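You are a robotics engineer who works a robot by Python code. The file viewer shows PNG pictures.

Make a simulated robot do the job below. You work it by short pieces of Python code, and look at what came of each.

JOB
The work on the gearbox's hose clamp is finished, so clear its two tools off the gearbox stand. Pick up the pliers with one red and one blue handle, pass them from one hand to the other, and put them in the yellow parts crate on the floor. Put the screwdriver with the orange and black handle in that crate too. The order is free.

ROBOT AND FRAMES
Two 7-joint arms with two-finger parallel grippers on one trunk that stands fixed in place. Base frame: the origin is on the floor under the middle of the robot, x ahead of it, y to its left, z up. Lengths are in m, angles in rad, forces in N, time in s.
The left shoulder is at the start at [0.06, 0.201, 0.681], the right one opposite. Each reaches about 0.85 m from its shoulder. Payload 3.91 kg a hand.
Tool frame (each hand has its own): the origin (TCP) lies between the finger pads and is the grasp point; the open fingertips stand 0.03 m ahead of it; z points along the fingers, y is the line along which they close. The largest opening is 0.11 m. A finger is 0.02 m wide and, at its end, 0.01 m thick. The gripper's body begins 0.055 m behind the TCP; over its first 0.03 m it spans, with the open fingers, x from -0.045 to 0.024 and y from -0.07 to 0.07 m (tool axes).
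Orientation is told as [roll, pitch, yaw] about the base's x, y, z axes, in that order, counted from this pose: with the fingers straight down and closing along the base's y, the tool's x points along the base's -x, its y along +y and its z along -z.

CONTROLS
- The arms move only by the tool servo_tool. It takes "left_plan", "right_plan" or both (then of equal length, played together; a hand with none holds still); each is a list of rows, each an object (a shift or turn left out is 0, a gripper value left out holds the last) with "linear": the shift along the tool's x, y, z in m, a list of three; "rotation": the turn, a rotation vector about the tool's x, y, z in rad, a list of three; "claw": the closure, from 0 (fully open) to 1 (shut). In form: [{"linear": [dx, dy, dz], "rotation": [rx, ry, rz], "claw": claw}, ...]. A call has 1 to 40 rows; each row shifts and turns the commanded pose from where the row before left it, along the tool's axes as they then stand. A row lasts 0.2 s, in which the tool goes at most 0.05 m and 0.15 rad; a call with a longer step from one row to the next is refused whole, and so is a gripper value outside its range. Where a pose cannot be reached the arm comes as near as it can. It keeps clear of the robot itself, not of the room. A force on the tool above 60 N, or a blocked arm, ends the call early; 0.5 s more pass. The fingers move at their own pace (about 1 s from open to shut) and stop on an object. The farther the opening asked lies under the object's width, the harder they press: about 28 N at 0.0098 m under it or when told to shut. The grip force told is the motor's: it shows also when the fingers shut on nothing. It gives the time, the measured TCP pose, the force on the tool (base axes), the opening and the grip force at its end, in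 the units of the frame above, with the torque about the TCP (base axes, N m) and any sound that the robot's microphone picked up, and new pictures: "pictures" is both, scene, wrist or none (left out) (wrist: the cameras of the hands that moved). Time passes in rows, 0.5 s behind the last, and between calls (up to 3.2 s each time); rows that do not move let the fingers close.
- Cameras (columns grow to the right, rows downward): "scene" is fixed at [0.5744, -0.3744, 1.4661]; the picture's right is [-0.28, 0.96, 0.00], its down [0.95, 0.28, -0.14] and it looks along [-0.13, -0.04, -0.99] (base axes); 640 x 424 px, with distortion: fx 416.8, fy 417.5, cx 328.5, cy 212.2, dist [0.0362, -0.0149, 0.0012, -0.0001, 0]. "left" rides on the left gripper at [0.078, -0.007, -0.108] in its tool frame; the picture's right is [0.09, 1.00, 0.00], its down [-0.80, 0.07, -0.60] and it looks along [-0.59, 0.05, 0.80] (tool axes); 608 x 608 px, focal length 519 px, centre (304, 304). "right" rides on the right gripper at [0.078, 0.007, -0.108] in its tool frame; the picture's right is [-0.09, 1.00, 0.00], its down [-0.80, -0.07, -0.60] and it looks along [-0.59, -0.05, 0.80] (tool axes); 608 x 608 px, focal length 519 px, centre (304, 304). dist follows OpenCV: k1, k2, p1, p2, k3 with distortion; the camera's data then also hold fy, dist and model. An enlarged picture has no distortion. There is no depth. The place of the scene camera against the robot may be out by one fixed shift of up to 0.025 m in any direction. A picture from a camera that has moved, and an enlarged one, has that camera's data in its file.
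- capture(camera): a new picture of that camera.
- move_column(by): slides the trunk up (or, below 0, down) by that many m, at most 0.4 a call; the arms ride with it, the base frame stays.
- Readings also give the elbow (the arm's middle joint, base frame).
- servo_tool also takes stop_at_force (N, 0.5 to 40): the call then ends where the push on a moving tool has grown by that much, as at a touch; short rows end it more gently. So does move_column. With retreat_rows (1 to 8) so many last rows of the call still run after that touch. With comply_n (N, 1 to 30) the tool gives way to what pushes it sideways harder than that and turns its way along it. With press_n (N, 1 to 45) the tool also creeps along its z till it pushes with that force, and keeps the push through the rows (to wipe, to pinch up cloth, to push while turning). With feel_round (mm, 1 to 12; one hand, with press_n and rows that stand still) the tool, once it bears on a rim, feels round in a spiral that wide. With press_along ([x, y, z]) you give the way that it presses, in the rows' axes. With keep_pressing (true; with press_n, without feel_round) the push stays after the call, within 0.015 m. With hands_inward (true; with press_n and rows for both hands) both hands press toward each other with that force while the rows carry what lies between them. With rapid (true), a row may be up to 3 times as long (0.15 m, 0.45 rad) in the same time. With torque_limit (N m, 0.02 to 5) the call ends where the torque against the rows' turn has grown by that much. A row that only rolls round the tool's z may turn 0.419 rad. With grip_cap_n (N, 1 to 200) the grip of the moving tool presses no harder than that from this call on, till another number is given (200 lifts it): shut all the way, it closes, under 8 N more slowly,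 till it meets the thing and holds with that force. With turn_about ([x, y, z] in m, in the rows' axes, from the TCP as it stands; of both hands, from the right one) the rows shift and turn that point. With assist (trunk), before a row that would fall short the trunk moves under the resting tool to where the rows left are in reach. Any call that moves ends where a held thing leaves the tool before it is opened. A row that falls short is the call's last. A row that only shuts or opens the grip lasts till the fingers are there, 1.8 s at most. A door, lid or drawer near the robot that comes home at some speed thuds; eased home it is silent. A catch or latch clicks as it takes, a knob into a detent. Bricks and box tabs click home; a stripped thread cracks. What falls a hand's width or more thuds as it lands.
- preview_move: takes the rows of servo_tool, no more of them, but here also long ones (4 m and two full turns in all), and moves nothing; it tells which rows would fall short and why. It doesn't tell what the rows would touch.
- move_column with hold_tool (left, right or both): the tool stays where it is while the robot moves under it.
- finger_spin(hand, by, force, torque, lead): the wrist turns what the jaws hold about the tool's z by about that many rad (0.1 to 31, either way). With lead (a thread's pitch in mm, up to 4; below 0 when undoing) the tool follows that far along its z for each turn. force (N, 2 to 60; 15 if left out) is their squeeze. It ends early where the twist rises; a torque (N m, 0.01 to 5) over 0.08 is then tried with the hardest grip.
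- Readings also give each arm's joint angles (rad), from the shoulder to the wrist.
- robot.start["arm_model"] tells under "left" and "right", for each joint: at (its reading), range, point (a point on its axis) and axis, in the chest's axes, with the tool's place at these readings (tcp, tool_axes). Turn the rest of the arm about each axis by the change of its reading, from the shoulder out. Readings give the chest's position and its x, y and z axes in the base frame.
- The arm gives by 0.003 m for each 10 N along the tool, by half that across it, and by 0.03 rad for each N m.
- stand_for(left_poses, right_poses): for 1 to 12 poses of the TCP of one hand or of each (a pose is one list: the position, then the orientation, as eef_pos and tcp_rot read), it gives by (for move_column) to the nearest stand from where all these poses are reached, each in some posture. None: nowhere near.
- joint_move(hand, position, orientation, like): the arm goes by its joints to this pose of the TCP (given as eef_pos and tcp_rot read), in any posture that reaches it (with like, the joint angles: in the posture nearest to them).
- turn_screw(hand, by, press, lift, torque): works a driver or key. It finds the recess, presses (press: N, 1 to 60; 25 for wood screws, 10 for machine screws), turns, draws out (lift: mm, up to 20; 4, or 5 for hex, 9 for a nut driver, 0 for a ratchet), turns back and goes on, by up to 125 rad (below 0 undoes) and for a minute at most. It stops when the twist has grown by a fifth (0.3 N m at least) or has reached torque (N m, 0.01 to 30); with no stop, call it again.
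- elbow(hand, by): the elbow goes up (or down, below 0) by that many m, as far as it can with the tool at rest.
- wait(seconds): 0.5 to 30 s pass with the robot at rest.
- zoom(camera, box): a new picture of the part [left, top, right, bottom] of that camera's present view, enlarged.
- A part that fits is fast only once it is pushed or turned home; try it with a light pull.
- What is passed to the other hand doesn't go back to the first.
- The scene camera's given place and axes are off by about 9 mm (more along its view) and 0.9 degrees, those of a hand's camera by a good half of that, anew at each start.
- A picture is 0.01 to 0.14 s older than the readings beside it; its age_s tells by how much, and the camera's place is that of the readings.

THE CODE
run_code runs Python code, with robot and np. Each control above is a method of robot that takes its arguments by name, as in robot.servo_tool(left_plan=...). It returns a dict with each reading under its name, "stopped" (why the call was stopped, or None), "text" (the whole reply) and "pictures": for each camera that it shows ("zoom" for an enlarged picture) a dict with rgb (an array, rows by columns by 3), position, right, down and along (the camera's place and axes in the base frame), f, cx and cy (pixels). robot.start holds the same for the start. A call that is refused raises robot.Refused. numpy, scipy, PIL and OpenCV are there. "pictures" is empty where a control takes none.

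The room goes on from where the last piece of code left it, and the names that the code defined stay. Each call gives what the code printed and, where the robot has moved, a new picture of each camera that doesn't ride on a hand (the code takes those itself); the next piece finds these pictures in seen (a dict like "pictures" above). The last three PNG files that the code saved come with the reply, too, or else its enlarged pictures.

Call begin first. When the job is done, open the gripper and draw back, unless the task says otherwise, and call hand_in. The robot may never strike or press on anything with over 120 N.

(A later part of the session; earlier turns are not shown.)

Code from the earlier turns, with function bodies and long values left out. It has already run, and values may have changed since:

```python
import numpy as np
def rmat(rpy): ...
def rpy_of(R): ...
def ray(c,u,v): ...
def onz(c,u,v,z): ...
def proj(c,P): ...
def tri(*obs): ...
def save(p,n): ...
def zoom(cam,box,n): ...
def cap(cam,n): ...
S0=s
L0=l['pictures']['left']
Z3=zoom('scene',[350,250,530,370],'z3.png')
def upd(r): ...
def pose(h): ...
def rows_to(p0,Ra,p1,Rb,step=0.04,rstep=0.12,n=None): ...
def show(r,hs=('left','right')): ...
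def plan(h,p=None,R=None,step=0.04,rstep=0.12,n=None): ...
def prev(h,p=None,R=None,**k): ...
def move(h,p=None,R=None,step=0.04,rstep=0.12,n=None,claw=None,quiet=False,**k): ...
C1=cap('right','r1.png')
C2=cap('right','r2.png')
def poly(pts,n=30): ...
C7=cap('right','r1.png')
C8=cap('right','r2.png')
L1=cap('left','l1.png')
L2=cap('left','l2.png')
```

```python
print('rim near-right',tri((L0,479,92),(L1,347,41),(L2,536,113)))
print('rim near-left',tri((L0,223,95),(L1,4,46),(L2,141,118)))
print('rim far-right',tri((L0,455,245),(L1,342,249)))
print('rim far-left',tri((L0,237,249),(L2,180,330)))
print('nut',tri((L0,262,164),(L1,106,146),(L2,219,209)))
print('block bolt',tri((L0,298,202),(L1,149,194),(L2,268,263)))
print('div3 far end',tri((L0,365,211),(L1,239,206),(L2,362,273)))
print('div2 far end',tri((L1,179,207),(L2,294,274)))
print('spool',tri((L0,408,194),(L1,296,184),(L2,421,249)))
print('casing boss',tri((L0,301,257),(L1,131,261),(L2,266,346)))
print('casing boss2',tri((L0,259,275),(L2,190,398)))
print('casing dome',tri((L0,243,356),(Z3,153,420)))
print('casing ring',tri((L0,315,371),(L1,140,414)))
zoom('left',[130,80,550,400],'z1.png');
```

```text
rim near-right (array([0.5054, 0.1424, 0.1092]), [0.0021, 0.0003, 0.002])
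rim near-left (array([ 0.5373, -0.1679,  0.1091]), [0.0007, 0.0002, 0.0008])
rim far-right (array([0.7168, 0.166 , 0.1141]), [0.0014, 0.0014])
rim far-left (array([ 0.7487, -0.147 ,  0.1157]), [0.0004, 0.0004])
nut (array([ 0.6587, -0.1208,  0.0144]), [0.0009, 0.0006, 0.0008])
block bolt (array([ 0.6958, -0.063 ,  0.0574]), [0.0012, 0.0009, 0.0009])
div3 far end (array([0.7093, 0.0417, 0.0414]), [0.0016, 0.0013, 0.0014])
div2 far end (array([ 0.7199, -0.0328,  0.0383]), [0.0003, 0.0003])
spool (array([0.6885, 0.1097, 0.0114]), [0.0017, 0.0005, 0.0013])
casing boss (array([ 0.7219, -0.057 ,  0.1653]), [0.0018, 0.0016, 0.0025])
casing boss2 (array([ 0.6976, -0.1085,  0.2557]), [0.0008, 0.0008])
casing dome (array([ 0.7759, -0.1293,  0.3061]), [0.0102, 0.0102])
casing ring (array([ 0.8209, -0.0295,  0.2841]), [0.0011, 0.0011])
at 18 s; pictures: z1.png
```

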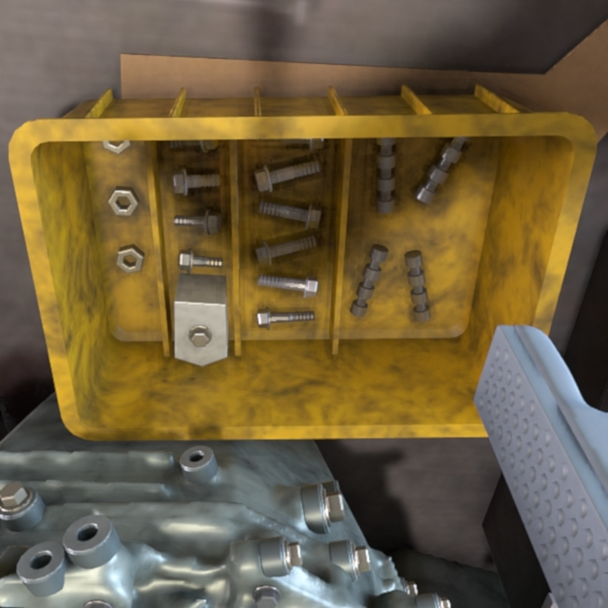

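```python
move('left',[0.45,0.10,0.60],rmat([0,0,0]),quiet=True)
Rg=rmat([0,-0.15,-np.pi/2-0.02])
Pg=np.array([0.4245,-0.6885,0.478])
prev('right',Pg,Rg)
move('right',Pg-0.05*Rg[:,2],Rg,step=0.02,claw=0.27)
move('right',Pg-0.025*Rg[:,2],Rg,step=0.01)
C9=cap('right','r1.png')
zoom('scene',[140,110,300,230],'z1.png');
```

```text
every row is in reach
right p [ 0.4242 -0.6804  0.5273] rpy [-0.002 -0.15  -1.591] F [-0.2, -0.6, -0.1] T [-0.04, -0.01, 0.0] gap 0.0801 grip 0.1 
   q [1.248, 0.944, 1.031, 0.942, -1.222, 1.36, 1.159] elb [0.1467, -0.5154, 0.7796]
stopped None t 21.0 chest [0.0007, -0.0008, 0.6806]
  TXT: right joints allow a turn about the tool's z of: [1.92, -4.189]
right p [ 0.4253 -0.6867  0.5038] rpy [ 0.003 -0.146 -1.591] F [1.0, 0.0, 0.0] T [0.02, -0.03, 0.02] gap 0.0801 grip 0.1 
   q [1.244, 0.986, 1.007, 0.922, -1.229, 1.318, 1.148] elb [0.1489, -0.516, 0.7646]
stopped None t 21.9 chest [0.0007, -0.0008, 0.6806]
  TXT: right joints allow a turn about the tool's z of: [1.92, -4.189]
at 22 s; pictures: scene, r1.png, z1.png
```

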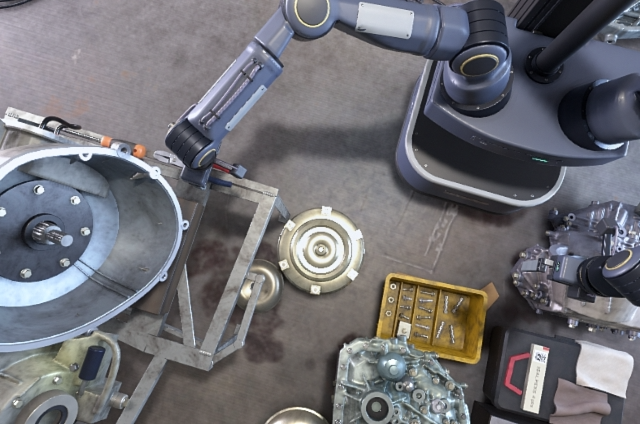

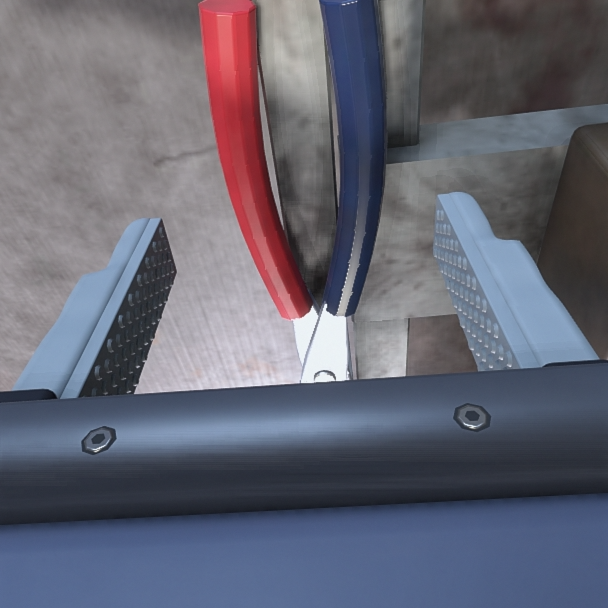

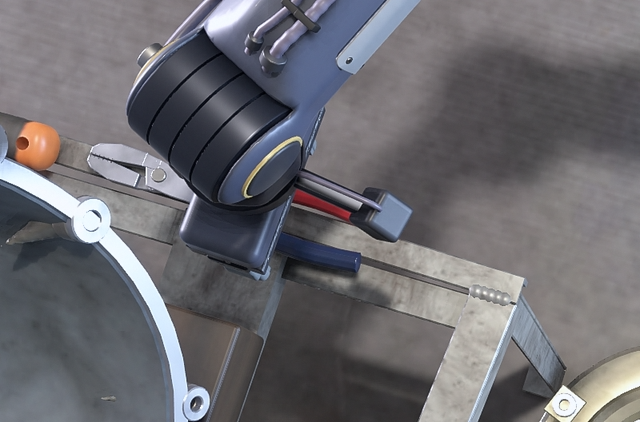

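```python
move('right',Pg+[0,0,0.007],Rg,step=0.006,stop_at_force=4)
r=move('right',Pg+[0,0,-0.005],Rg,step=0.0015,stop_at_force=3)
C10=cap('right','r1.png')
```

```text
right p [ 0.4243 -0.6879  0.4847] rpy [-0.005 -0.153 -1.592] F [0.5, -0.3, 0.2] T [-0.01, 0.0, 0.0] gap 0.0801 grip 0.0 
   q [1.241, 1.011, 0.983, 0.923, -1.241, 1.285, 1.157] elb [0.152, -0.5188, 0.7582]
stopped None t 23.2 chest [0.0007, -0.0008, 0.6806]
  TXT: right joints allow a turn about the tool's z of: [1.92, -4.189]
right p [ 0.4244 -0.6876  0.4818] rpy [-0.001 -0.152 -1.594] F [-0.3, -0.4, 1.2] T [-0.01, -0.06, 0.0] gap 0.08 grip 0.1 
   q [1.239, 1.018, 0.977, 0.918, -1.237, 1.279, 1.157] elb [0.1532, -0.5194, 0.7547]
stopped stopped in row 5 (right hand): the force on the tool changed by as much as was asked; the commanded pose now lies on the row's line, as far along as the tool got t 24.8 chest [0.0007, -0.0008, 0.6806]
  TXT: right joints allow a turn about the tool's z of: [1.92, -4.189] | stopped in row 5 (right hand): the force on the tool changed by as much as was asked; the commanded pose now lies on the row's line, as far along as the tool got
at 25 s; pictures: scene, r1.png
```

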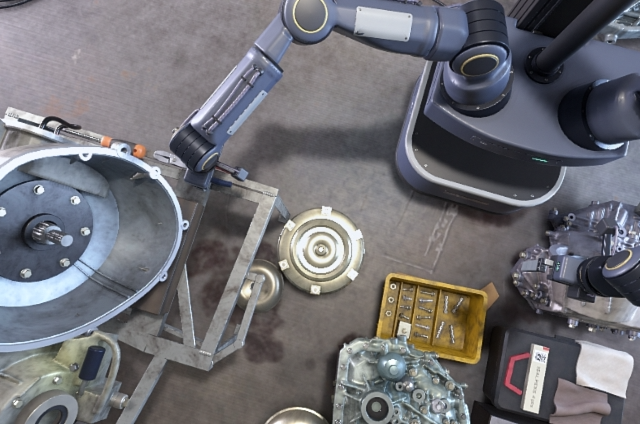

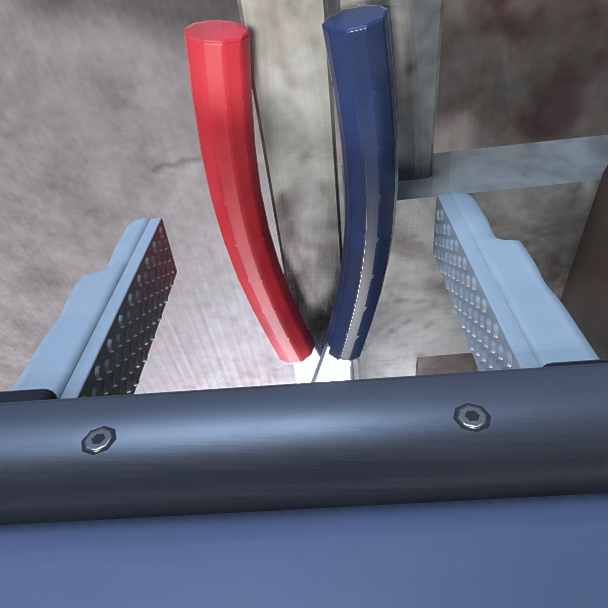

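```python
p,R=pose('right')
rows=[{'linear':[0,0,-0.0008]},{'claw':0.4},{'claw':0.5},{'claw':0.56},{'claw':0.62},{'claw':1.0},{},{}]
r=upd(robot.servo_tool(right_plan=rows));show(r,('right',))
C11=cap('right','r1.png')
```

```text
right p [ 0.424  -0.6888  0.4819] rpy [-0.002 -0.152 -1.595] F [-0.9, -1.4, 0.8] T [0.02, 0.01, -0.03] gap 0.0484 grip 28.2 
   q [1.239, 1.014, 0.974, 0.92, -1.236, 1.279, 1.159] elb [0.1514, -0.518, 0.7569]
stopped None t 27.4 chest [0.0007, -0.0008, 0.6806]
  TXT: right joints allow a turn about the tool's z of: [1.92, -4.189]
at 27 s; pictures: scene, r1.png
```

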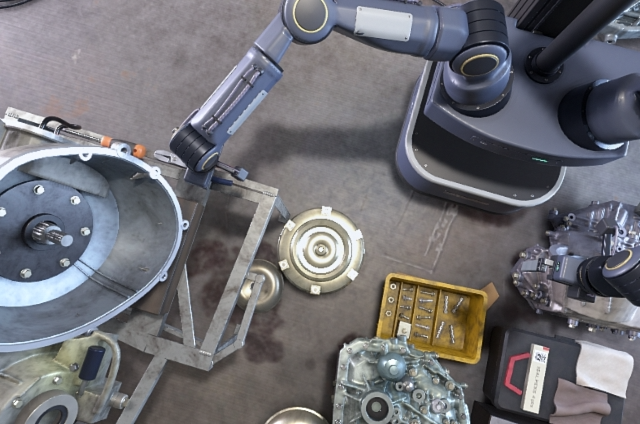

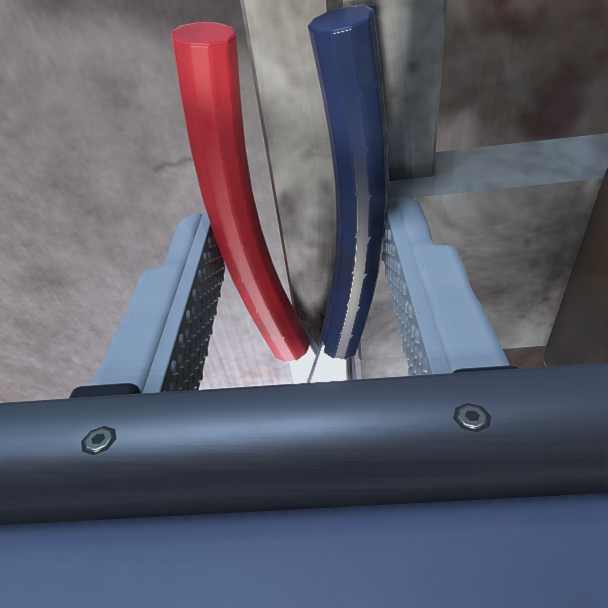

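```python
p,R=pose('right')
move('right',p+[0,0,0.015],R,step=0.003)
r=upd(robot.wait(seconds=1.0));show(r,('right',))
C12=cap('right','r1.png')
zoom('scene',[130,120,250,210],'z1.png');
```

```text
right p [ 0.4235 -0.6884  0.4966] rpy [-0.003 -0.152 -1.593] F [0.3, -0.4, -2.5] T [-0.01, 0.01, 0.01] gap 0.0484 grip 28.0 
   q [1.236, 0.986, 0.977, 0.92, -1.216, 1.3, 1.15] elb [0.1551, -0.5159, 0.7659]
stopped None t 28.9 chest [0.0008, -0.0009, 0.6806]
  TXT: right joints allow a turn about the tool's z of: [1.92, -4.189]
right p [ 0.4235 -0.6885  0.4964] rpy [-0.002 -0.154 -1.593] F [0.7, 0.6, -1.1] T [-0.03, -0.02, 0.02] gap 0.0484 grip 27.7 
   q [1.236, 0.986, 0.976, 0.92, -1.218, 1.3, 1.15] elb [0.1514, -0.5162, 0.7648]
stopped None t 29.9 chest [0.0008, -0.0009, 0.6806]
at 30 s; pictures: scene, r1.png, z1.png
```

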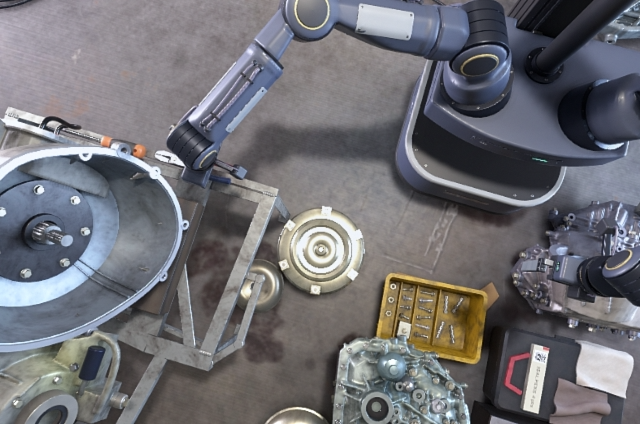

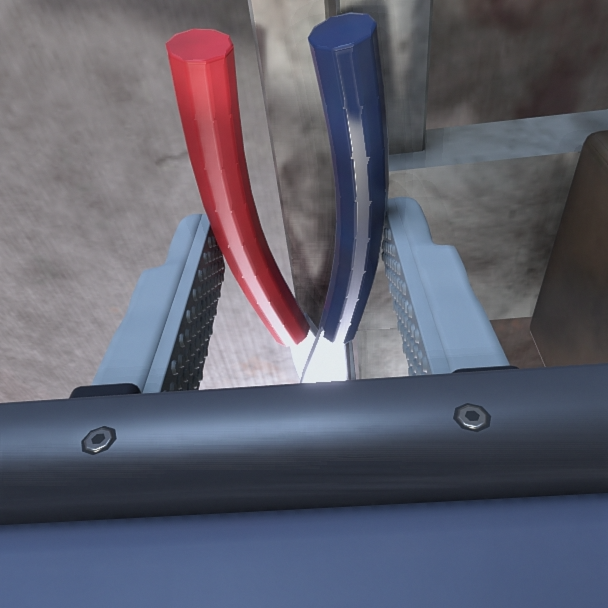

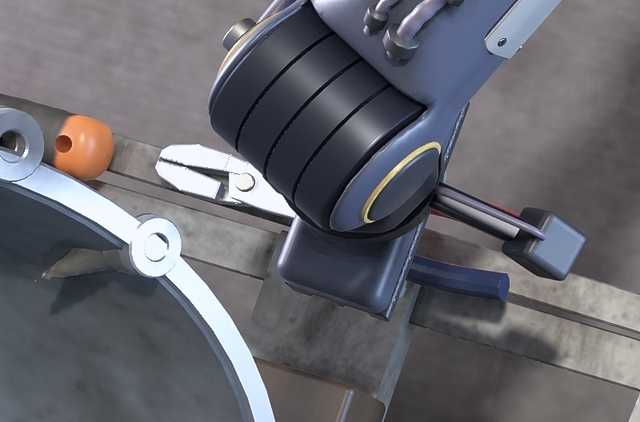

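```python
def ft(h,n=8,dt=0.5):
    F=[];T=[]
    for i in range(n):
        r=upd(robot.wait(seconds=dt));F.append(r[h+'_ft_force']);T.append(r[h+'_wrist_torque'])
    F=np.array(F);T=np.array(T);print(h,'F',F.mean(0),F.std(0),'T',T.mean(0),T.std(0));return F.mean(0),T.mean(0)
ft('right',12)
C13=cap('right','r1.png')
```

```text
right F [-0.1083  0.0417 -1.7   ] [0.2753 0.4232 0.255 ] T [-0.01    0.0017  0.0092] [0.0238 0.0288 0.0193]
at 36 s; pictures: scene, r1.png
```

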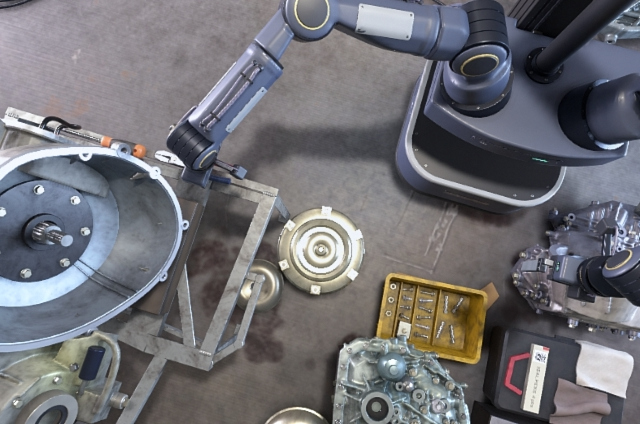

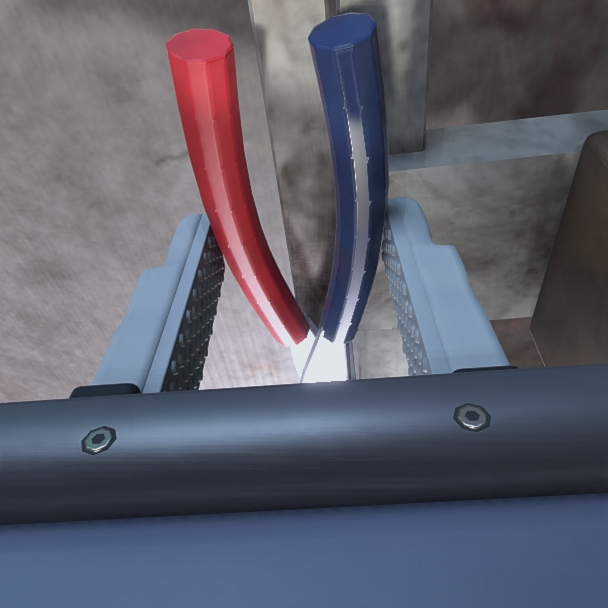

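```python
p,R=pose('right')
move('right',[p[0]+0.001,p[1],0.4822],R,step=0.003,stop_at_force=5)
r=upd(robot.servo_tool(right_plan=[{'claw':0.6},{'claw':0.54},{'claw':0.48},{'claw':0.3},{}]));show(r,('right',))
p,R=pose('right')
move('right',p+[0,0.0,0.03],R,step=0.01)
C14=cap('right','r1.png')
def edges(c,z,v0,v1,dv=15):
    im=c['rgb'].astype(int);red=(im[...,0]>im[...,1]+60)&(im[...,0]>im[...,2]+40);blue=(im[...,2]>im[...,0]+22)&(im[...,0]<85)
    for v in range(v0,v1,dv):
        a=np.where(red[v,150:330])[0];b=np.where(blue[v,300:400])[0]
        if len(a) and len(b):
            A=onz(c,a.min()+150,v,z);B=onz(c,b.max()+301,v,z);print(v,A[:2],B[:2],round(B[0]-A[0],4))
edges(C14,0.4565,5,310)
```

```text
right p [ 0.4251 -0.6894  0.4837] rpy [-0.003 -0.152 -1.595] F [0.6, -0.4, -0.8] T [-0.03, 0.02, 0.0] gap 0.0484 grip 26.9 
   q [1.232, 1.009, 0.962, 0.915, -1.223, 1.278, 1.154] elb [0.153, -0.515, 0.7591]
stopped None t 37.5 chest [0.0007, -0.0009, 0.6806]
  TXT: right joints allow a turn about the tool's z of: [1.92, -4.189]
right p [ 0.425  -0.6895  0.4836] rpy [ 0.001 -0.148 -1.595] F [-0.8, -0.3, -1.1] T [-0.01, 0.0, -0.01] gap 0.0774 grip 0.1 
   q [1.234, 1.009, 0.962, 0.911, -1.218, 1.279, 1.148] elb [0.1551, -0.5185, 0.7578]
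stopped None t 39.3 chest [0.0007, -0.0008, 0.6806]
  TXT: right joints allow a turn about the tool's z of: [1.92, -4.189] | heard: thud
right p [ 0.4254 -0.6878  0.5139] rpy [ 0.001 -0.147 -1.592] F [0.0, -0.2, 0.4] T [0.01, -0.01, 0.01] gap 0.0774 grip 0.1 
   q [1.225, 0.96, 0.969, 0.904, -1.185, 1.323, 1.133] elb [0.1537, -0.5113, 0.775]
stopped None t 40.3 chest [0.0007, -0.0008, 0.6806]
  TXT: right joints allow a turn about the tool's z of: [1.92, -4.014]
at 40 s; pictures: scene, r1.png
```

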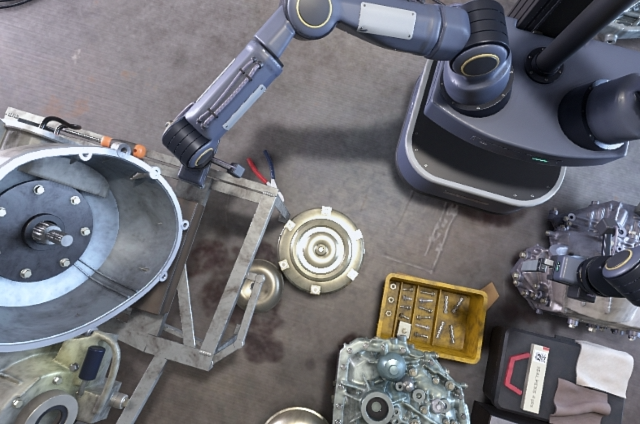

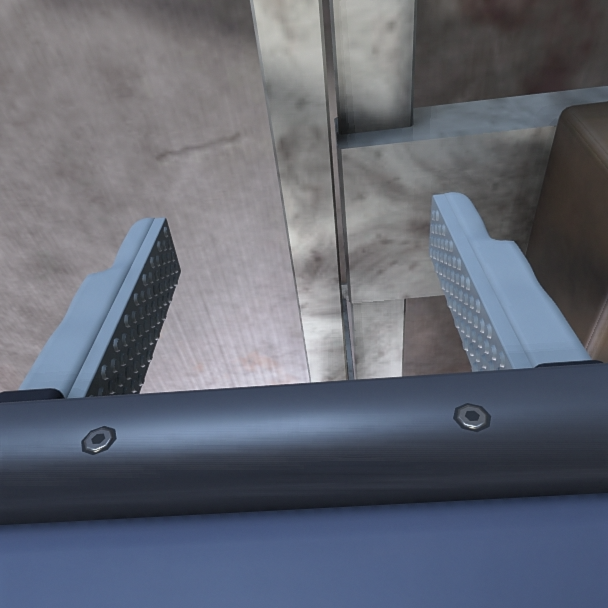

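```python
Z4=zoom('scene',[215,130,335,230],'z1.png')
move('right',[0.40,-0.62,0.60],Rg,quiet=True)
move('right',[0.25,-0.58,0.60],rmat([0,0,-0.3]))
C15=cap('right','r1.png')
print([onz(S0,u,v,0.01) for u,v in [(250,160),(266,152),(275,185),(282,200)]])
```

```text
right p [ 0.2495 -0.5784  0.5993] rpy [-0.004  0.001 -0.293] F [-0.2, -0.2, 0.9] T [0.01, -0.02, 0.0] gap 0.0774 grip 0.1 
   q [2.053, 0.648, 1.564, 1.667, -0.981, 1.349, -0.086] elb [-0.0333, -0.463, 0.8723]
stopped None t 43.9 chest [0.0003, -0.0006, 0.6803]
  TXT: right joints allow a turn about the tool's z of: [3.491, -2.967]
[array([ 0.2757, -0.7565,  0.01  ]), array([ 0.2313, -0.7105,  0.01  ]), array([ 0.3373, -0.6432,  0.01  ]), array([ 0.3818, -0.6032,  0.01  ])]
at 44 s; pictures: scene, z1.png, r1.png
```

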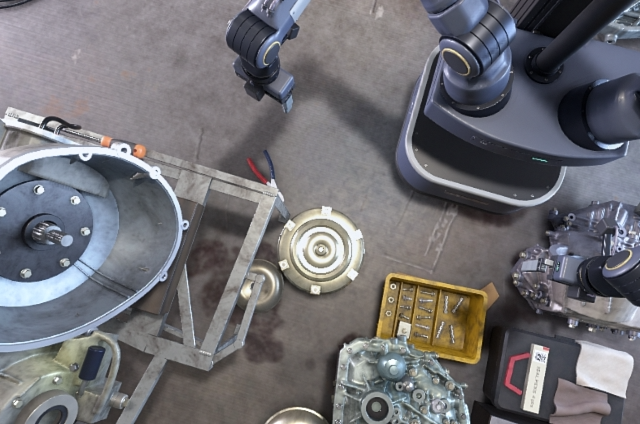

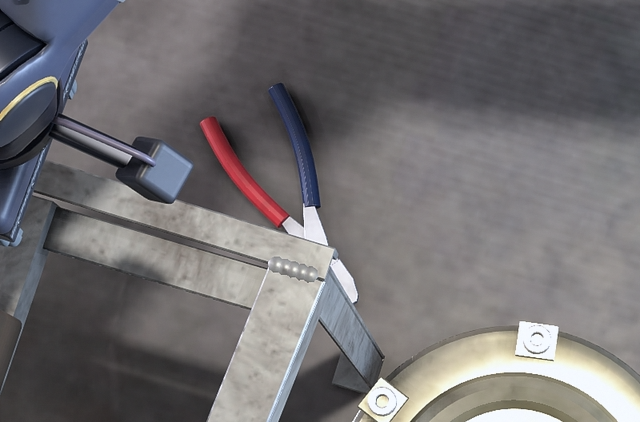

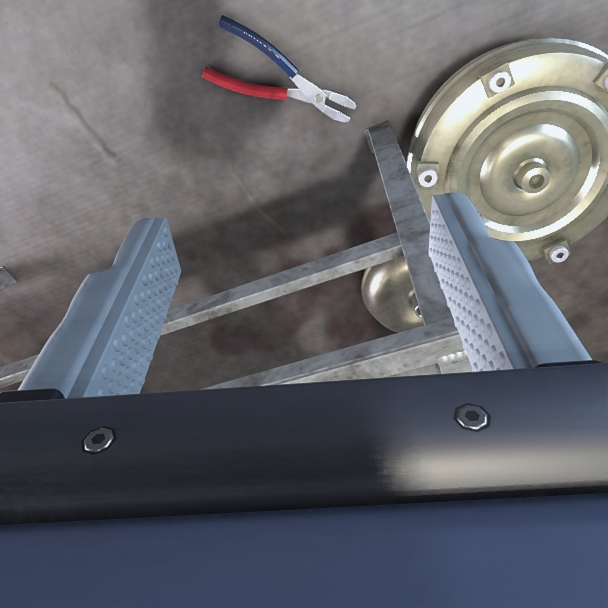

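```python
for n,(u,v) in dict(blue=(222,22),red=(205,72),piv=(319,98),tip=(352,113),bs=(295,74),rs=(287,94),leg1=(366,130),leg2=(388,122)).items(): print(n,onz(C15,u,v,0.007))
move('left',[0.45,0.10,0.70],rmat([0,0,0]),quiet=True)
r=upd(robot.move_column(by=-0.12));show(r)
print(r['trunk travel left (down, up)'])
prev('right',[0.22,-0.62,0.25],rmat([0,0,0.5]))
```

```text
blue [ 0.2306 -0.6817  0.007 ]
red [ 0.2727 -0.7274  0.007 ]
piv [ 0.3555 -0.6047  0.007 ]
tip [ 0.3894 -0.571   0.007 ]
bs [ 0.317  -0.6226  0.007 ]
rs [ 0.3356 -0.6414  0.007 ]
leg1 [ 0.4176 -0.5607  0.007 ]
leg2 [ 0.4183 -0.5302  0.007 ]
left p [0.4521 0.1016 0.578 ] rpy [ 0.001 -0.002  0.002] F [0.3, -0.3, -0.2] T [0.01, -0.03, -0.01] gap 0.1099 grip 0.0 
   q [-0.545, 0.442, -0.183, 1.571, -0.258, 1.272, 0.468] elb [0.1861, 0.235, 0.873]
right p [ 0.2496 -0.5779  0.4796] rpy [-0.005 -0.002 -0.297] F [-0.6, 0.7, 0.2] T [0.02, 0.0, 0.0] gap 0.0774 grip 0.1 
   q [2.049, 0.66, 1.574, 1.665, -0.993, 1.361, -0.073] elb [-0.0337, -0.4656, 0.7511]
stopped None t 47.5 chest [0.0006, -0.0014, 0.5618]
[-0.006, 0.584]
every row is in reach
at 48 s; pictures: scene
```

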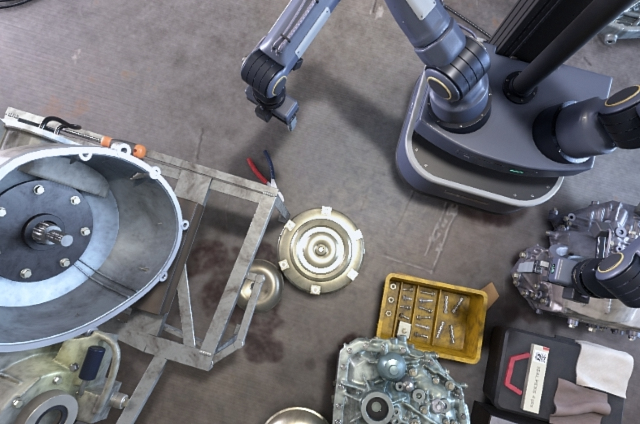

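```python
Rf=rmat([0,0,0.77])
prev('right',[0.25,-0.66,0.20],Rf)
move('right',[0.24,-0.62,0.25],Rf,claw=0.1)
C16=cap('right','r1.png')
move('right',[0.26,-0.695,0.13],Rf,step=0.03)
C17=cap('right','r2.png')
```

```text
every row is in reach
right p [ 0.2393 -0.6209  0.2475] rpy [ 0.01  -0.004  0.774] F [0.0, 0.3, 0.1] T [0.0, 0.0, 0.0] gap 0.0993 grip 0.0 
   q [1.861, 1.175, 1.244, 1.529, -1.484, 1.155, -1.114] elb [-0.0308, -0.5267, 0.5843]
stopped None t 49.8 chest [0.0006, -0.0015, 0.5618]
  TXT: right joints allow a turn about the tool's z of: [4.189, -1.745]
right p [ 0.2603 -0.6959  0.1311] rpy [-0.007  0.004  0.766] F [0.4, 0.0, 0.9] T [0.01, 0.0, 0.01] gap 0.0993 grip 0.1 
   q [1.63, 1.44, 1.126, 0.963, -1.496, 1.059, -1.398] elb [0.0414, -0.5324, 0.488]
stopped None t 52.0 chest [0.0007, -0.0016, 0.5623]
  TXT: right joints allow a turn about the tool's z of: [4.363, -1.571]
at 52 s; pictures: scene, r1.png, r2.png
```

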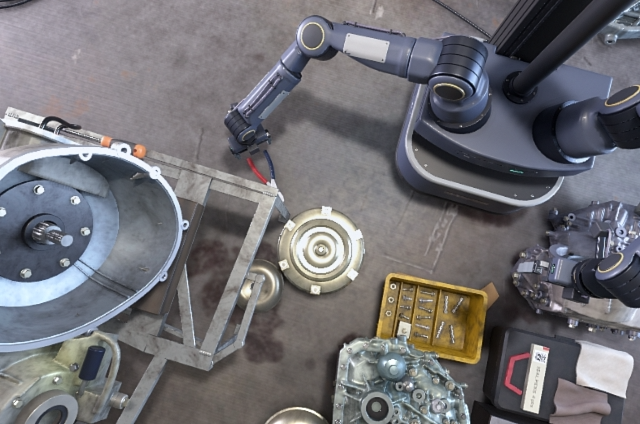

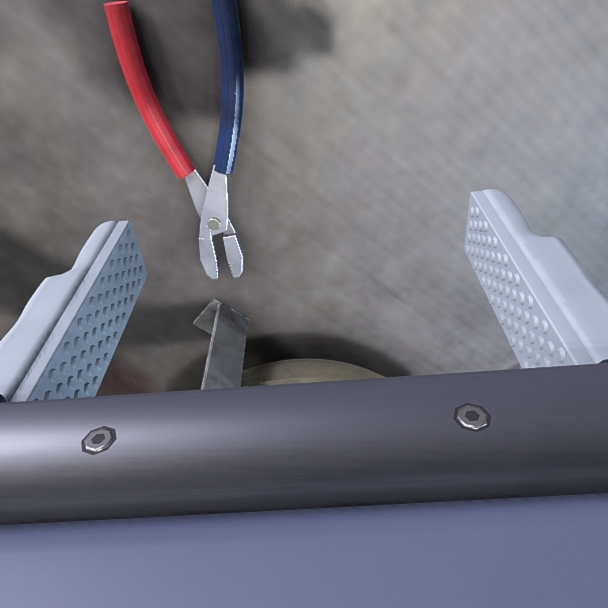

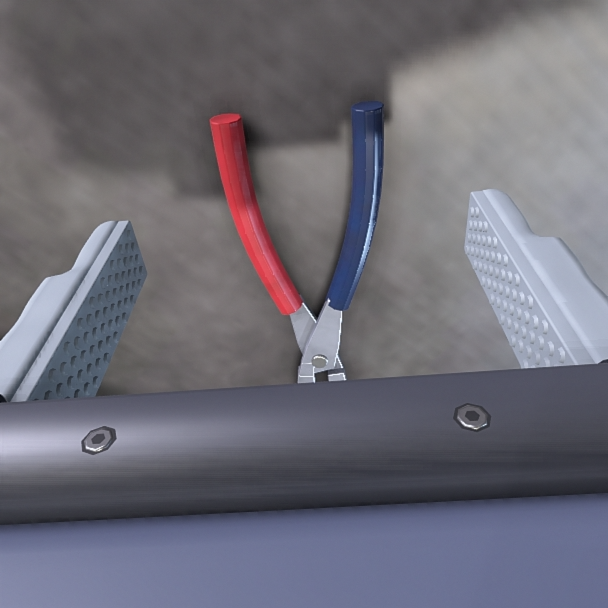

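```python
edges(C10,0.4555,45,350,15)
piv=tri((C16,214,224),(C17,319,361),(C15,319,98));print('piv',piv)
re=tri((C17,226,119),(C15,205,72),(C16,116,4));be=tri((C17,368,107),(C15,222,22));print(re,be)
print(tri((C16,185,175),(C17,292,310)),tri((C16,222,170),(C17,338,305)))
for z in (0.0065,):
    print([onz(C17,u,v,z) for u,v in [(226,119),(368,107),(319,364)]])
print('lower bar',tri((C15,398,238),(C2,495,100),(C1,349,115)))
```

```text
45 [ 0.4053 -0.6333] [ 0.449  -0.6383] 0.0437
60 [ 0.4047 -0.6364] [ 0.4494 -0.6415] 0.0447
75 [ 0.4042 -0.6397] [ 0.4497 -0.6449] 0.0454
90 [ 0.4038 -0.6431] [ 0.4499 -0.6484] 0.0461
105 [ 0.4036 -0.6466] [ 0.4502 -0.652 ] 0.0466
120 [ 0.4031 -0.6503] [ 0.4505 -0.6558] 0.0474
135 [ 0.4026 -0.6541] [ 0.4505 -0.6597] 0.0479
150 [ 0.4023 -0.6582] [ 0.4508 -0.6638] 0.0485
165 [ 0.4021 -0.6624] [ 0.4509 -0.6681] 0.0488
180 [ 0.4018 -0.6668] [ 0.452  -0.6727] 0.0503
195 [ 0.4015 -0.6715] [ 0.4508 -0.6773] 0.0493
210 [ 0.4014 -0.6764] [ 0.4494 -0.6821] 0.048
225 [ 0.4016 -0.6815] [ 0.45   -0.6873] 0.0484
240 [ 0.4016 -0.687 ] [ 0.4498 -0.6927] 0.0482
255 [ 0.4021 -0.6927] [ 0.4492 -0.6984] 0.0471
270 [ 0.4027 -0.6988] [ 0.4483 -0.7044] 0.0456
285 [ 0.4033 -0.7053] [ 0.4474 -0.7106] 0.0441
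300 [ 0.4043 -0.7121] [ 0.4461 -0.7172] 0.0418
315 [ 0.4056 -0.7194] [ 0.4447 -0.7242] 0.039
330 [ 0.4071 -0.7272] [ 0.4428 -0.7316] 0.0358
345 [ 0.4086 -0.7354] [ 0.4409 -0.7395] 0.0323
piv (array([ 0.3567, -0.6058,  0.0116]), [0.002, 0.0008, 0.0026])
(array([ 0.2738, -0.7275,  0.0119]), [0.0006, 0.0021, 0.0017]) (array([ 0.2316, -0.6821,  0.0057]), [0.001, 0.001])
(array([ 0.3382, -0.6426,  0.0121]), [0.0011, 0.0011]) (array([ 0.3197, -0.6248,  0.0114]), [0.0007, 0.0007])
[array([ 0.2757, -0.7277,  0.0065]), array([ 0.2325, -0.6824,  0.0065]), array([ 0.3625, -0.6019,  0.0065])]
lower bar (array([ 0.4256, -0.5589,  0.2947]), [0.0027, 0.0023, 0.0025])
at 52 s; pictures: none, as the robot has not moved
```

```python
Pa=np.array([0.2818,-0.678,0.0])
move('right',Pa+[0,0,0.065],Rf,step=0.02,claw=0.05)
C18=cap('right','r1.png')
move('right',Pa+[0,0,0.038],Rf,step=0.005,stop_at_force=4)
move('right',Pa+[0,0,0.026],Rf,step=0.0012,stop_at_force=3)
C19=cap('right','r2.png')
```

```text
right p [ 0.2798 -0.6771  0.0648] rpy [ 0.002 -0.006  0.766] F [0.0, 0.5, -0.8] T [0.0, 0.02, 0.03] gap 0.1044 grip 0.0 
   q [1.531, 1.578, 1.091, 0.798, -1.51, 0.995, -1.429] elb [0.0735, -0.5153, 0.4428]
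stopped None t 53.1 chest [-0.0003, -0.0002, 0.5599]
  TXT: right joints allow a turn about the tool's z of: [4.363, -1.571]
right p [ 0.283  -0.6779  0.0382] rpy [0.    0.006 0.775] F [-0.7, 0.3, -0.4] T [-0.02, -0.02, -0.01] gap 0.1044 grip 0.1 
   q [1.484, 1.658, 1.117, 0.67, -1.543, 0.972, -1.491] elb [0.0875, -0.5054, 0.4211]
stopped None t 54.8 chest [0.0011, -0.0011, 0.5625]
  TXT: right joints allow a turn about the tool's z of: [4.363, -1.396]
right p [ 0.2822 -0.6782  0.0299] rpy [-0.002 -0.004  0.766] F [1.3, 0.3, 0.5] T [0.05, 0.04, -0.01] gap 0.1044 grip 0.4 
   q [1.468, 1.681, 1.121, 0.621, -1.525, 0.963, -1.518] elb [0.0964, -0.5039, 0.4141]
stopped stopped in row 11 (right hand): the force on the tool changed by as much as was asked; the commanded pose now lies on the row's line, as far along as the tool got t 57.5 chest [0.0011, -0.0011, 0.5625]
  TXT: right joints allow a turn about the tool's z of: [4.538, -1.396] | stopped in row 11 (right hand): the force on the tool changed by as much as was asked; the commanded pose now lies on the row's line, as far along as the tool got
at 58 s; pictures: scene, r1.png, r2.png
```

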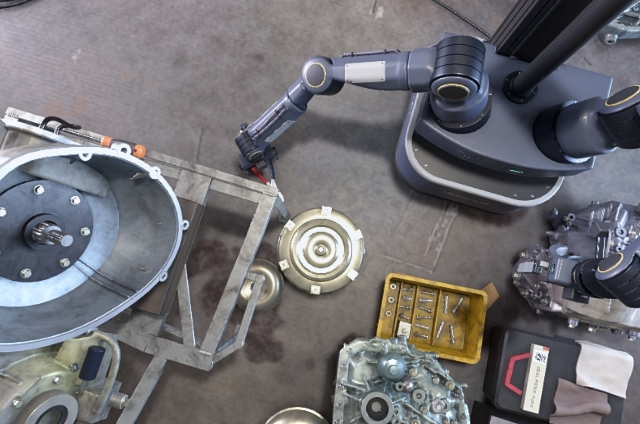

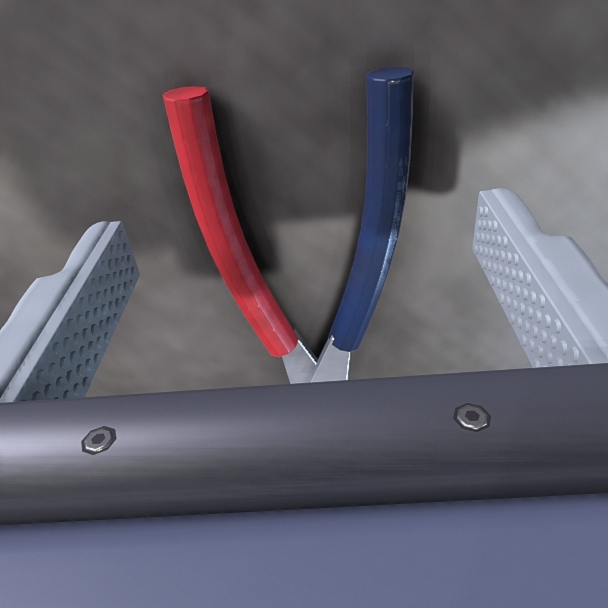

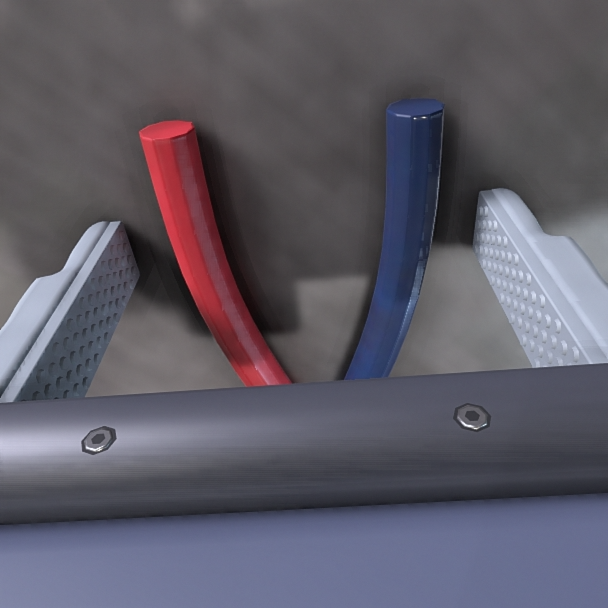

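```python
rows=[{'linear':[0,0,-0.0005]}]+[{'claw':float(c)} for c in np.arange(0.15,0.66,0.05)]+[{'claw':1.0},{},{}]
r=upd(robot.servo_tool(right_plan=rows));show(r,('right',))
C20=cap('right','r1.png')
def to_tool(h,P):
    p,R=pose(h);return R.T@(np.array(P)-p)
```

```text
right p [ 0.2821 -0.678   0.0304] rpy [-0.003 -0.004  0.766] F [-0.6, 0.1, 0.9] T [0.02, -0.01, 0.0] gap 0.0507 grip 27.0 
   q [1.471, 1.677, 1.115, 0.63, -1.524, 0.96, -1.513] elb [0.094, -0.5021, 0.4153]
stopped None t 62.5 chest [0.0011, -0.0011, 0.5625]
  TXT: right joints allow a turn about the tool's z of: [4.538, -1.396]
at 63 s; pictures: scene, r1.png
```

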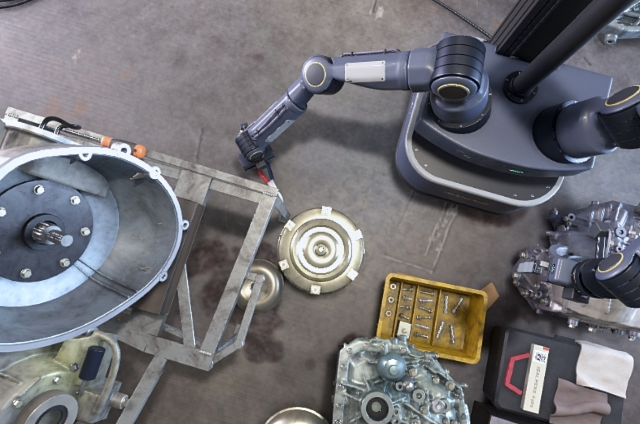

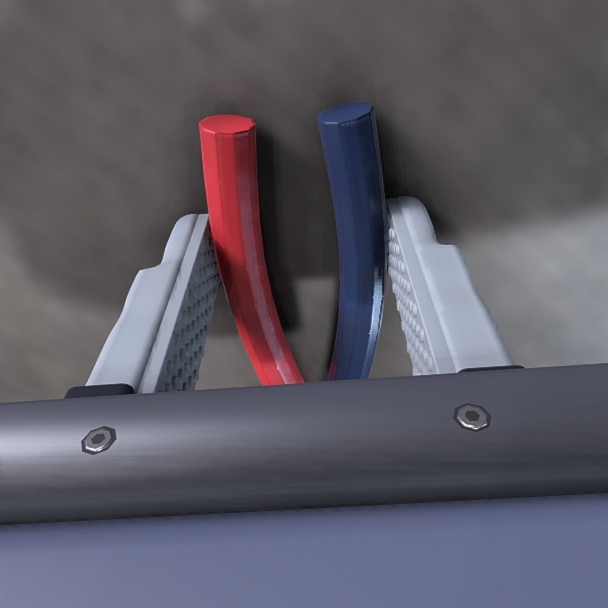

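```python
p,R=pose('right')
move('right',p+[0,0,0.02],R,step=0.003)
C21=cap('right','r1.png')
ft('right',6)
C22=cap('right','r2.png')
```

```text
right p [ 0.2803 -0.6785  0.0512] rpy [-0.005 -0.004  0.763] F [0.7, 0.2, -3.2] T [-0.01, 0.03, -0.04] gap 0.0507 grip 27.7 
   q [1.51, 1.621, 1.098, 0.735, -1.527, 0.972, -1.456] elb [0.0818, -0.5119, 0.434]
stopped None t 64.2 chest [0.0011, -0.0012, 0.5625]
  TXT: right joints allow a turn about the tool's z of: [4.363, -1.396]
right F [-0.2333 -0.6667 -2.1333] [0.2494 0.2867 0.5907] T [ 0.0133  0.0033 -0.0033] [0.016  0.0125 0.017 ]
at 67 s; pictures: scene, r1.png, r2.png
```

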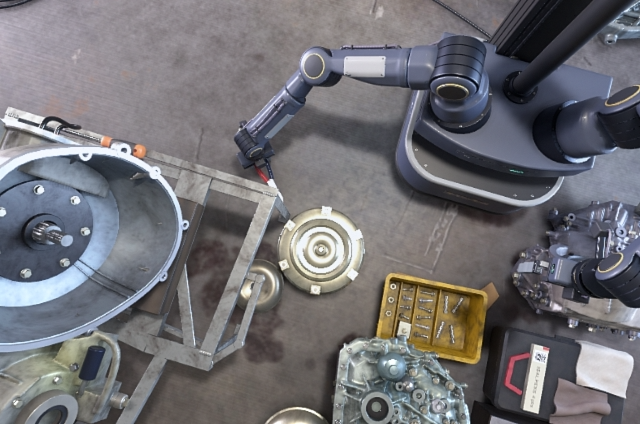

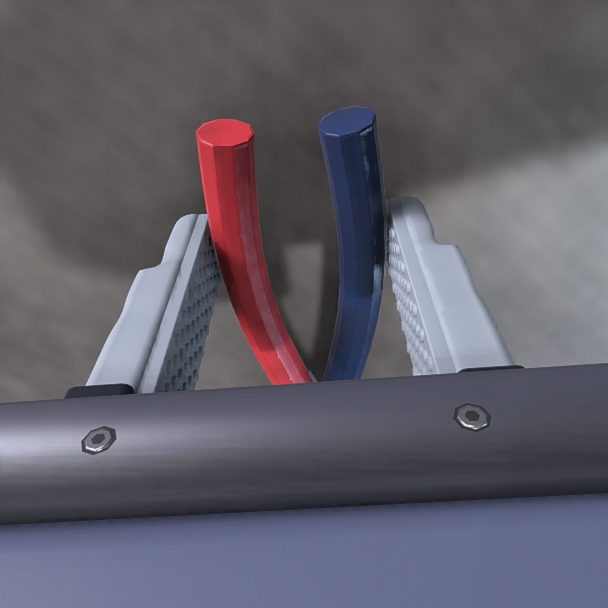

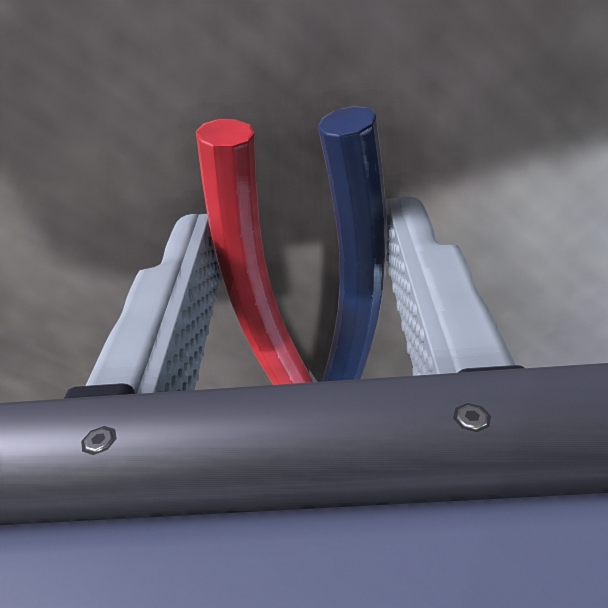

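```python
p,R=pose('right')
move('right',[p[0],p[1],0.10],R,step=0.005)
C23=cap('right','r1.png')
move('right',[p[0],p[1],0.145],R,step=0.004)
C24=cap('right','r2.png')
```

```text
right p [ 0.283  -0.6774  0.0996] rpy [-0.004 -0.004  0.763] F [0.4, -0.5, -2.1] T [-0.05, -0.02, -0.02] gap 0.0507 grip 27.5 
   q [1.571, 1.522, 1.121, 0.904, -1.543, 1.031, -1.368] elb [0.06, -0.5248, 0.4669]
stopped None t 69.7 chest [0.0013, -0.0013, 0.5667]
  TXT: right joints allow a turn about the tool's z of: [4.363, -1.571]
right p [ 0.2787 -0.6788  0.1449] rpy [-0.001  0.     0.765] F [-0.6, -0.1, -1.2] T [0.0, 0.04, 0.0] gap 0.0507 grip 27.4 
   q [1.613, 1.417, 1.124, 1.028, -1.503, 1.073, -1.323] elb [0.0452, -0.5326, 0.5053]
stopped None t 72.4 chest [0.0012, -0.0013, 0.5667]
  TXT: right joints allow a turn about the tool's z of: [4.363, -1.571]
at 72 s; pictures: scene, r1.png, r2.png
```

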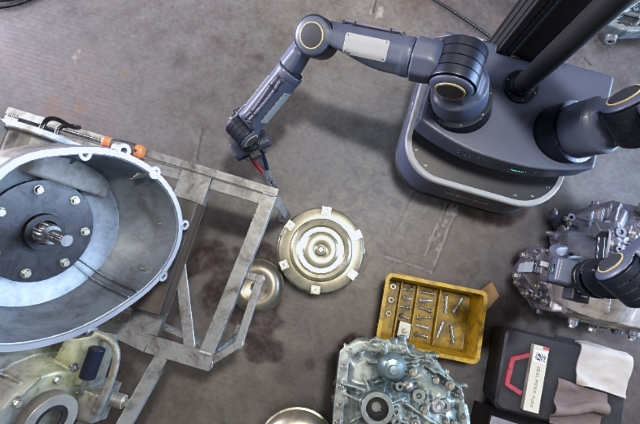

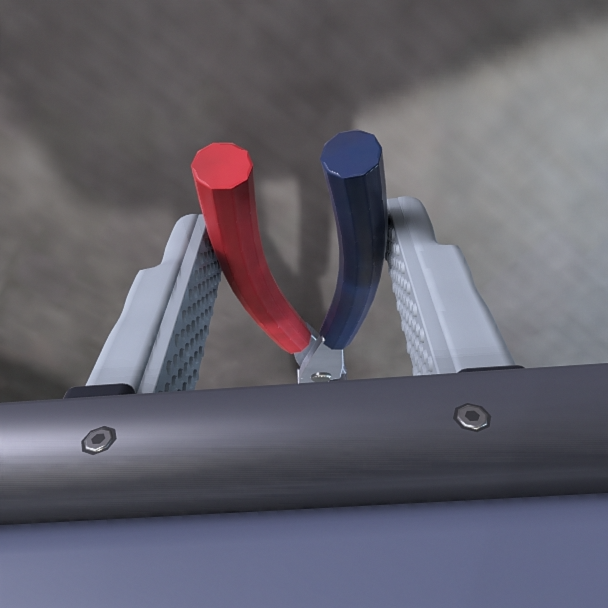

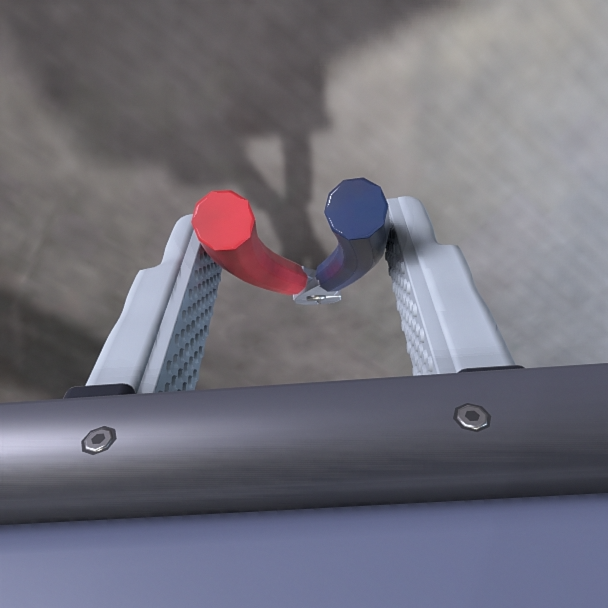

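```python
move('right',[0.275,-0.685,0.170],R,step=0.003)
move('right',[0.27,-0.69,0.20],R,step=0.002)
C25=cap('right','r1.png')
ft('right',10)
C26=cap('right','r2.png')
```

```text
right p [ 0.2767 -0.6847  0.1717] rpy [-0.003 -0.009  0.764] F [-0.3, 0.0, -1.6] T [-0.03, 0.0, -0.02] gap 0.0507 grip 27.1 
   q [1.642, 1.372, 1.162, 1.061, -1.484, 1.114, -1.333] elb [0.0371, -0.5329, 0.5135]
stopped None t 74.5 chest [0.0009, -0.0006, 0.5641]
  TXT: right joints allow a turn about the tool's z of: [4.363, -1.571]
right p [ 0.2676 -0.6915  0.1993] rpy [-0.01  -0.003  0.766] F [0.2, -0.8, -3.9] T [-0.03, 0.03, 0.01] gap 0.0507 grip 27.5 
   q [1.672, 1.309, 1.173, 1.108, -1.45, 1.134, -1.333] elb [0.0255, -0.5365, 0.5357]
stopped None t 77.9 chest [0.0009, -0.0006, 0.5641]
  TXT: right joints allow a turn about the tool's z of: [4.363, -1.571]
right F [ 0.1  -0.03 -2.73] [0.249  0.19   0.4001] T [-0.023  0.031  0.005] [0.0168 0.0202 0.018 ]
at 83 s; pictures: scene, r1.png, r2.png
```

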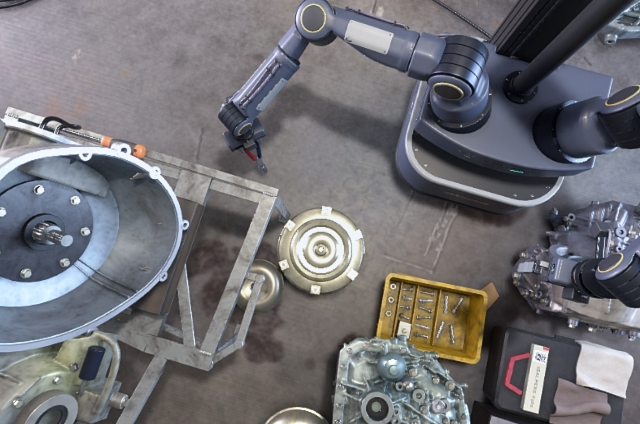

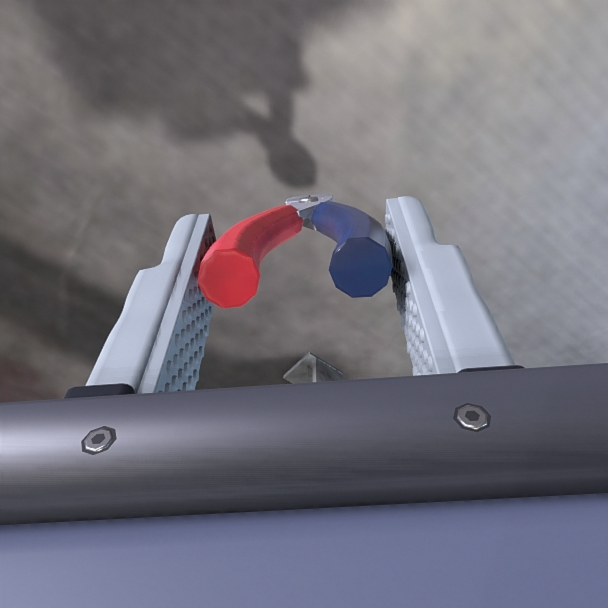

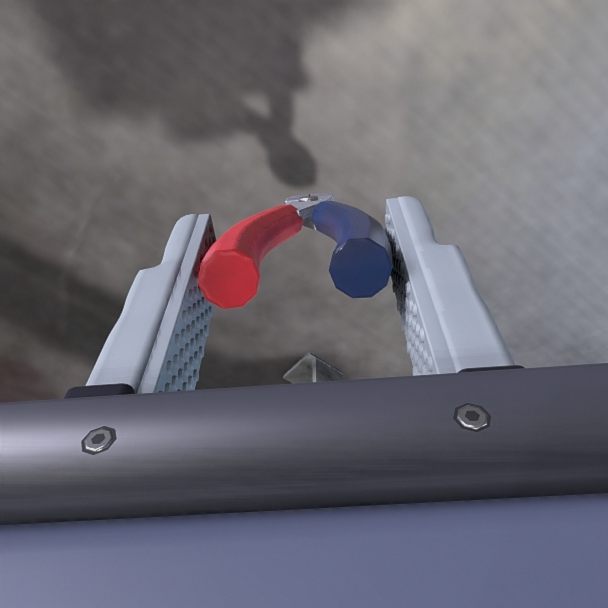

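```python
def tool_ray(c,h,u,v):
    p,R=pose(h);o,d=ray(c,u,v);return R.T@(o-p),R.T@d
def on_sphere(o,d,c,rad):
    b=(o-c)@d;q=b*b-((o-c)@(o-c)-rad*rad);return [o+d*(-b+s*np.sqrt(q)) for s in (-1,1)] if q>0 else None
c0=np.array([0,0,0.0238])
o,d=tool_ray(C26,'right',308,200);print('pivot',on_sphere(o,d,c0,0.106))
o,d=tool_ray(C26,'right',295,273);print('ends',on_sphere(o,d,c0,0.043))
Z5=zoom('scene',[210,110,300,190],'z1.png')
for az in (-np.pi/2,-1.1):
  for nm,Rl in (('camdown',rmat([0,-np.pi/2,az])),('camup',rmat([0,np.pi/2,az+np.pi]))):
    print(az,nm,Rl[:,2],Rl[:,0]); prev('left',np.array([0.45,-0.08,0.53])-0.1*Rl[:,2],Rl)
```

```text
pivot [array([ 0.0572,  0.0044, -0.0653]), array([-0.0319, -0.0021,  0.1249])]
ends [array([ 0.0175, -0.0014, -0.0154]), array([-0.0283, -0.007 ,  0.0554])]
-1.5707963267948966 camdown [ 0. -1. -0.] [ 0.  0. -1.]
every row is in reach
-1.5707963267948966 camup [-0. -1. -0.] [ 0. -0.  1.]
every row is in reach
-1.1 camdown [ 0.4536 -0.8912 -0.    ] [-0.  0. -1.]
every row is in reach
-1.1 camup [ 0.4536 -0.8912 -0.    ] [ 0. -0.  1.]
every row is in reach
at 83 s; pictures: scene, z1.png
```

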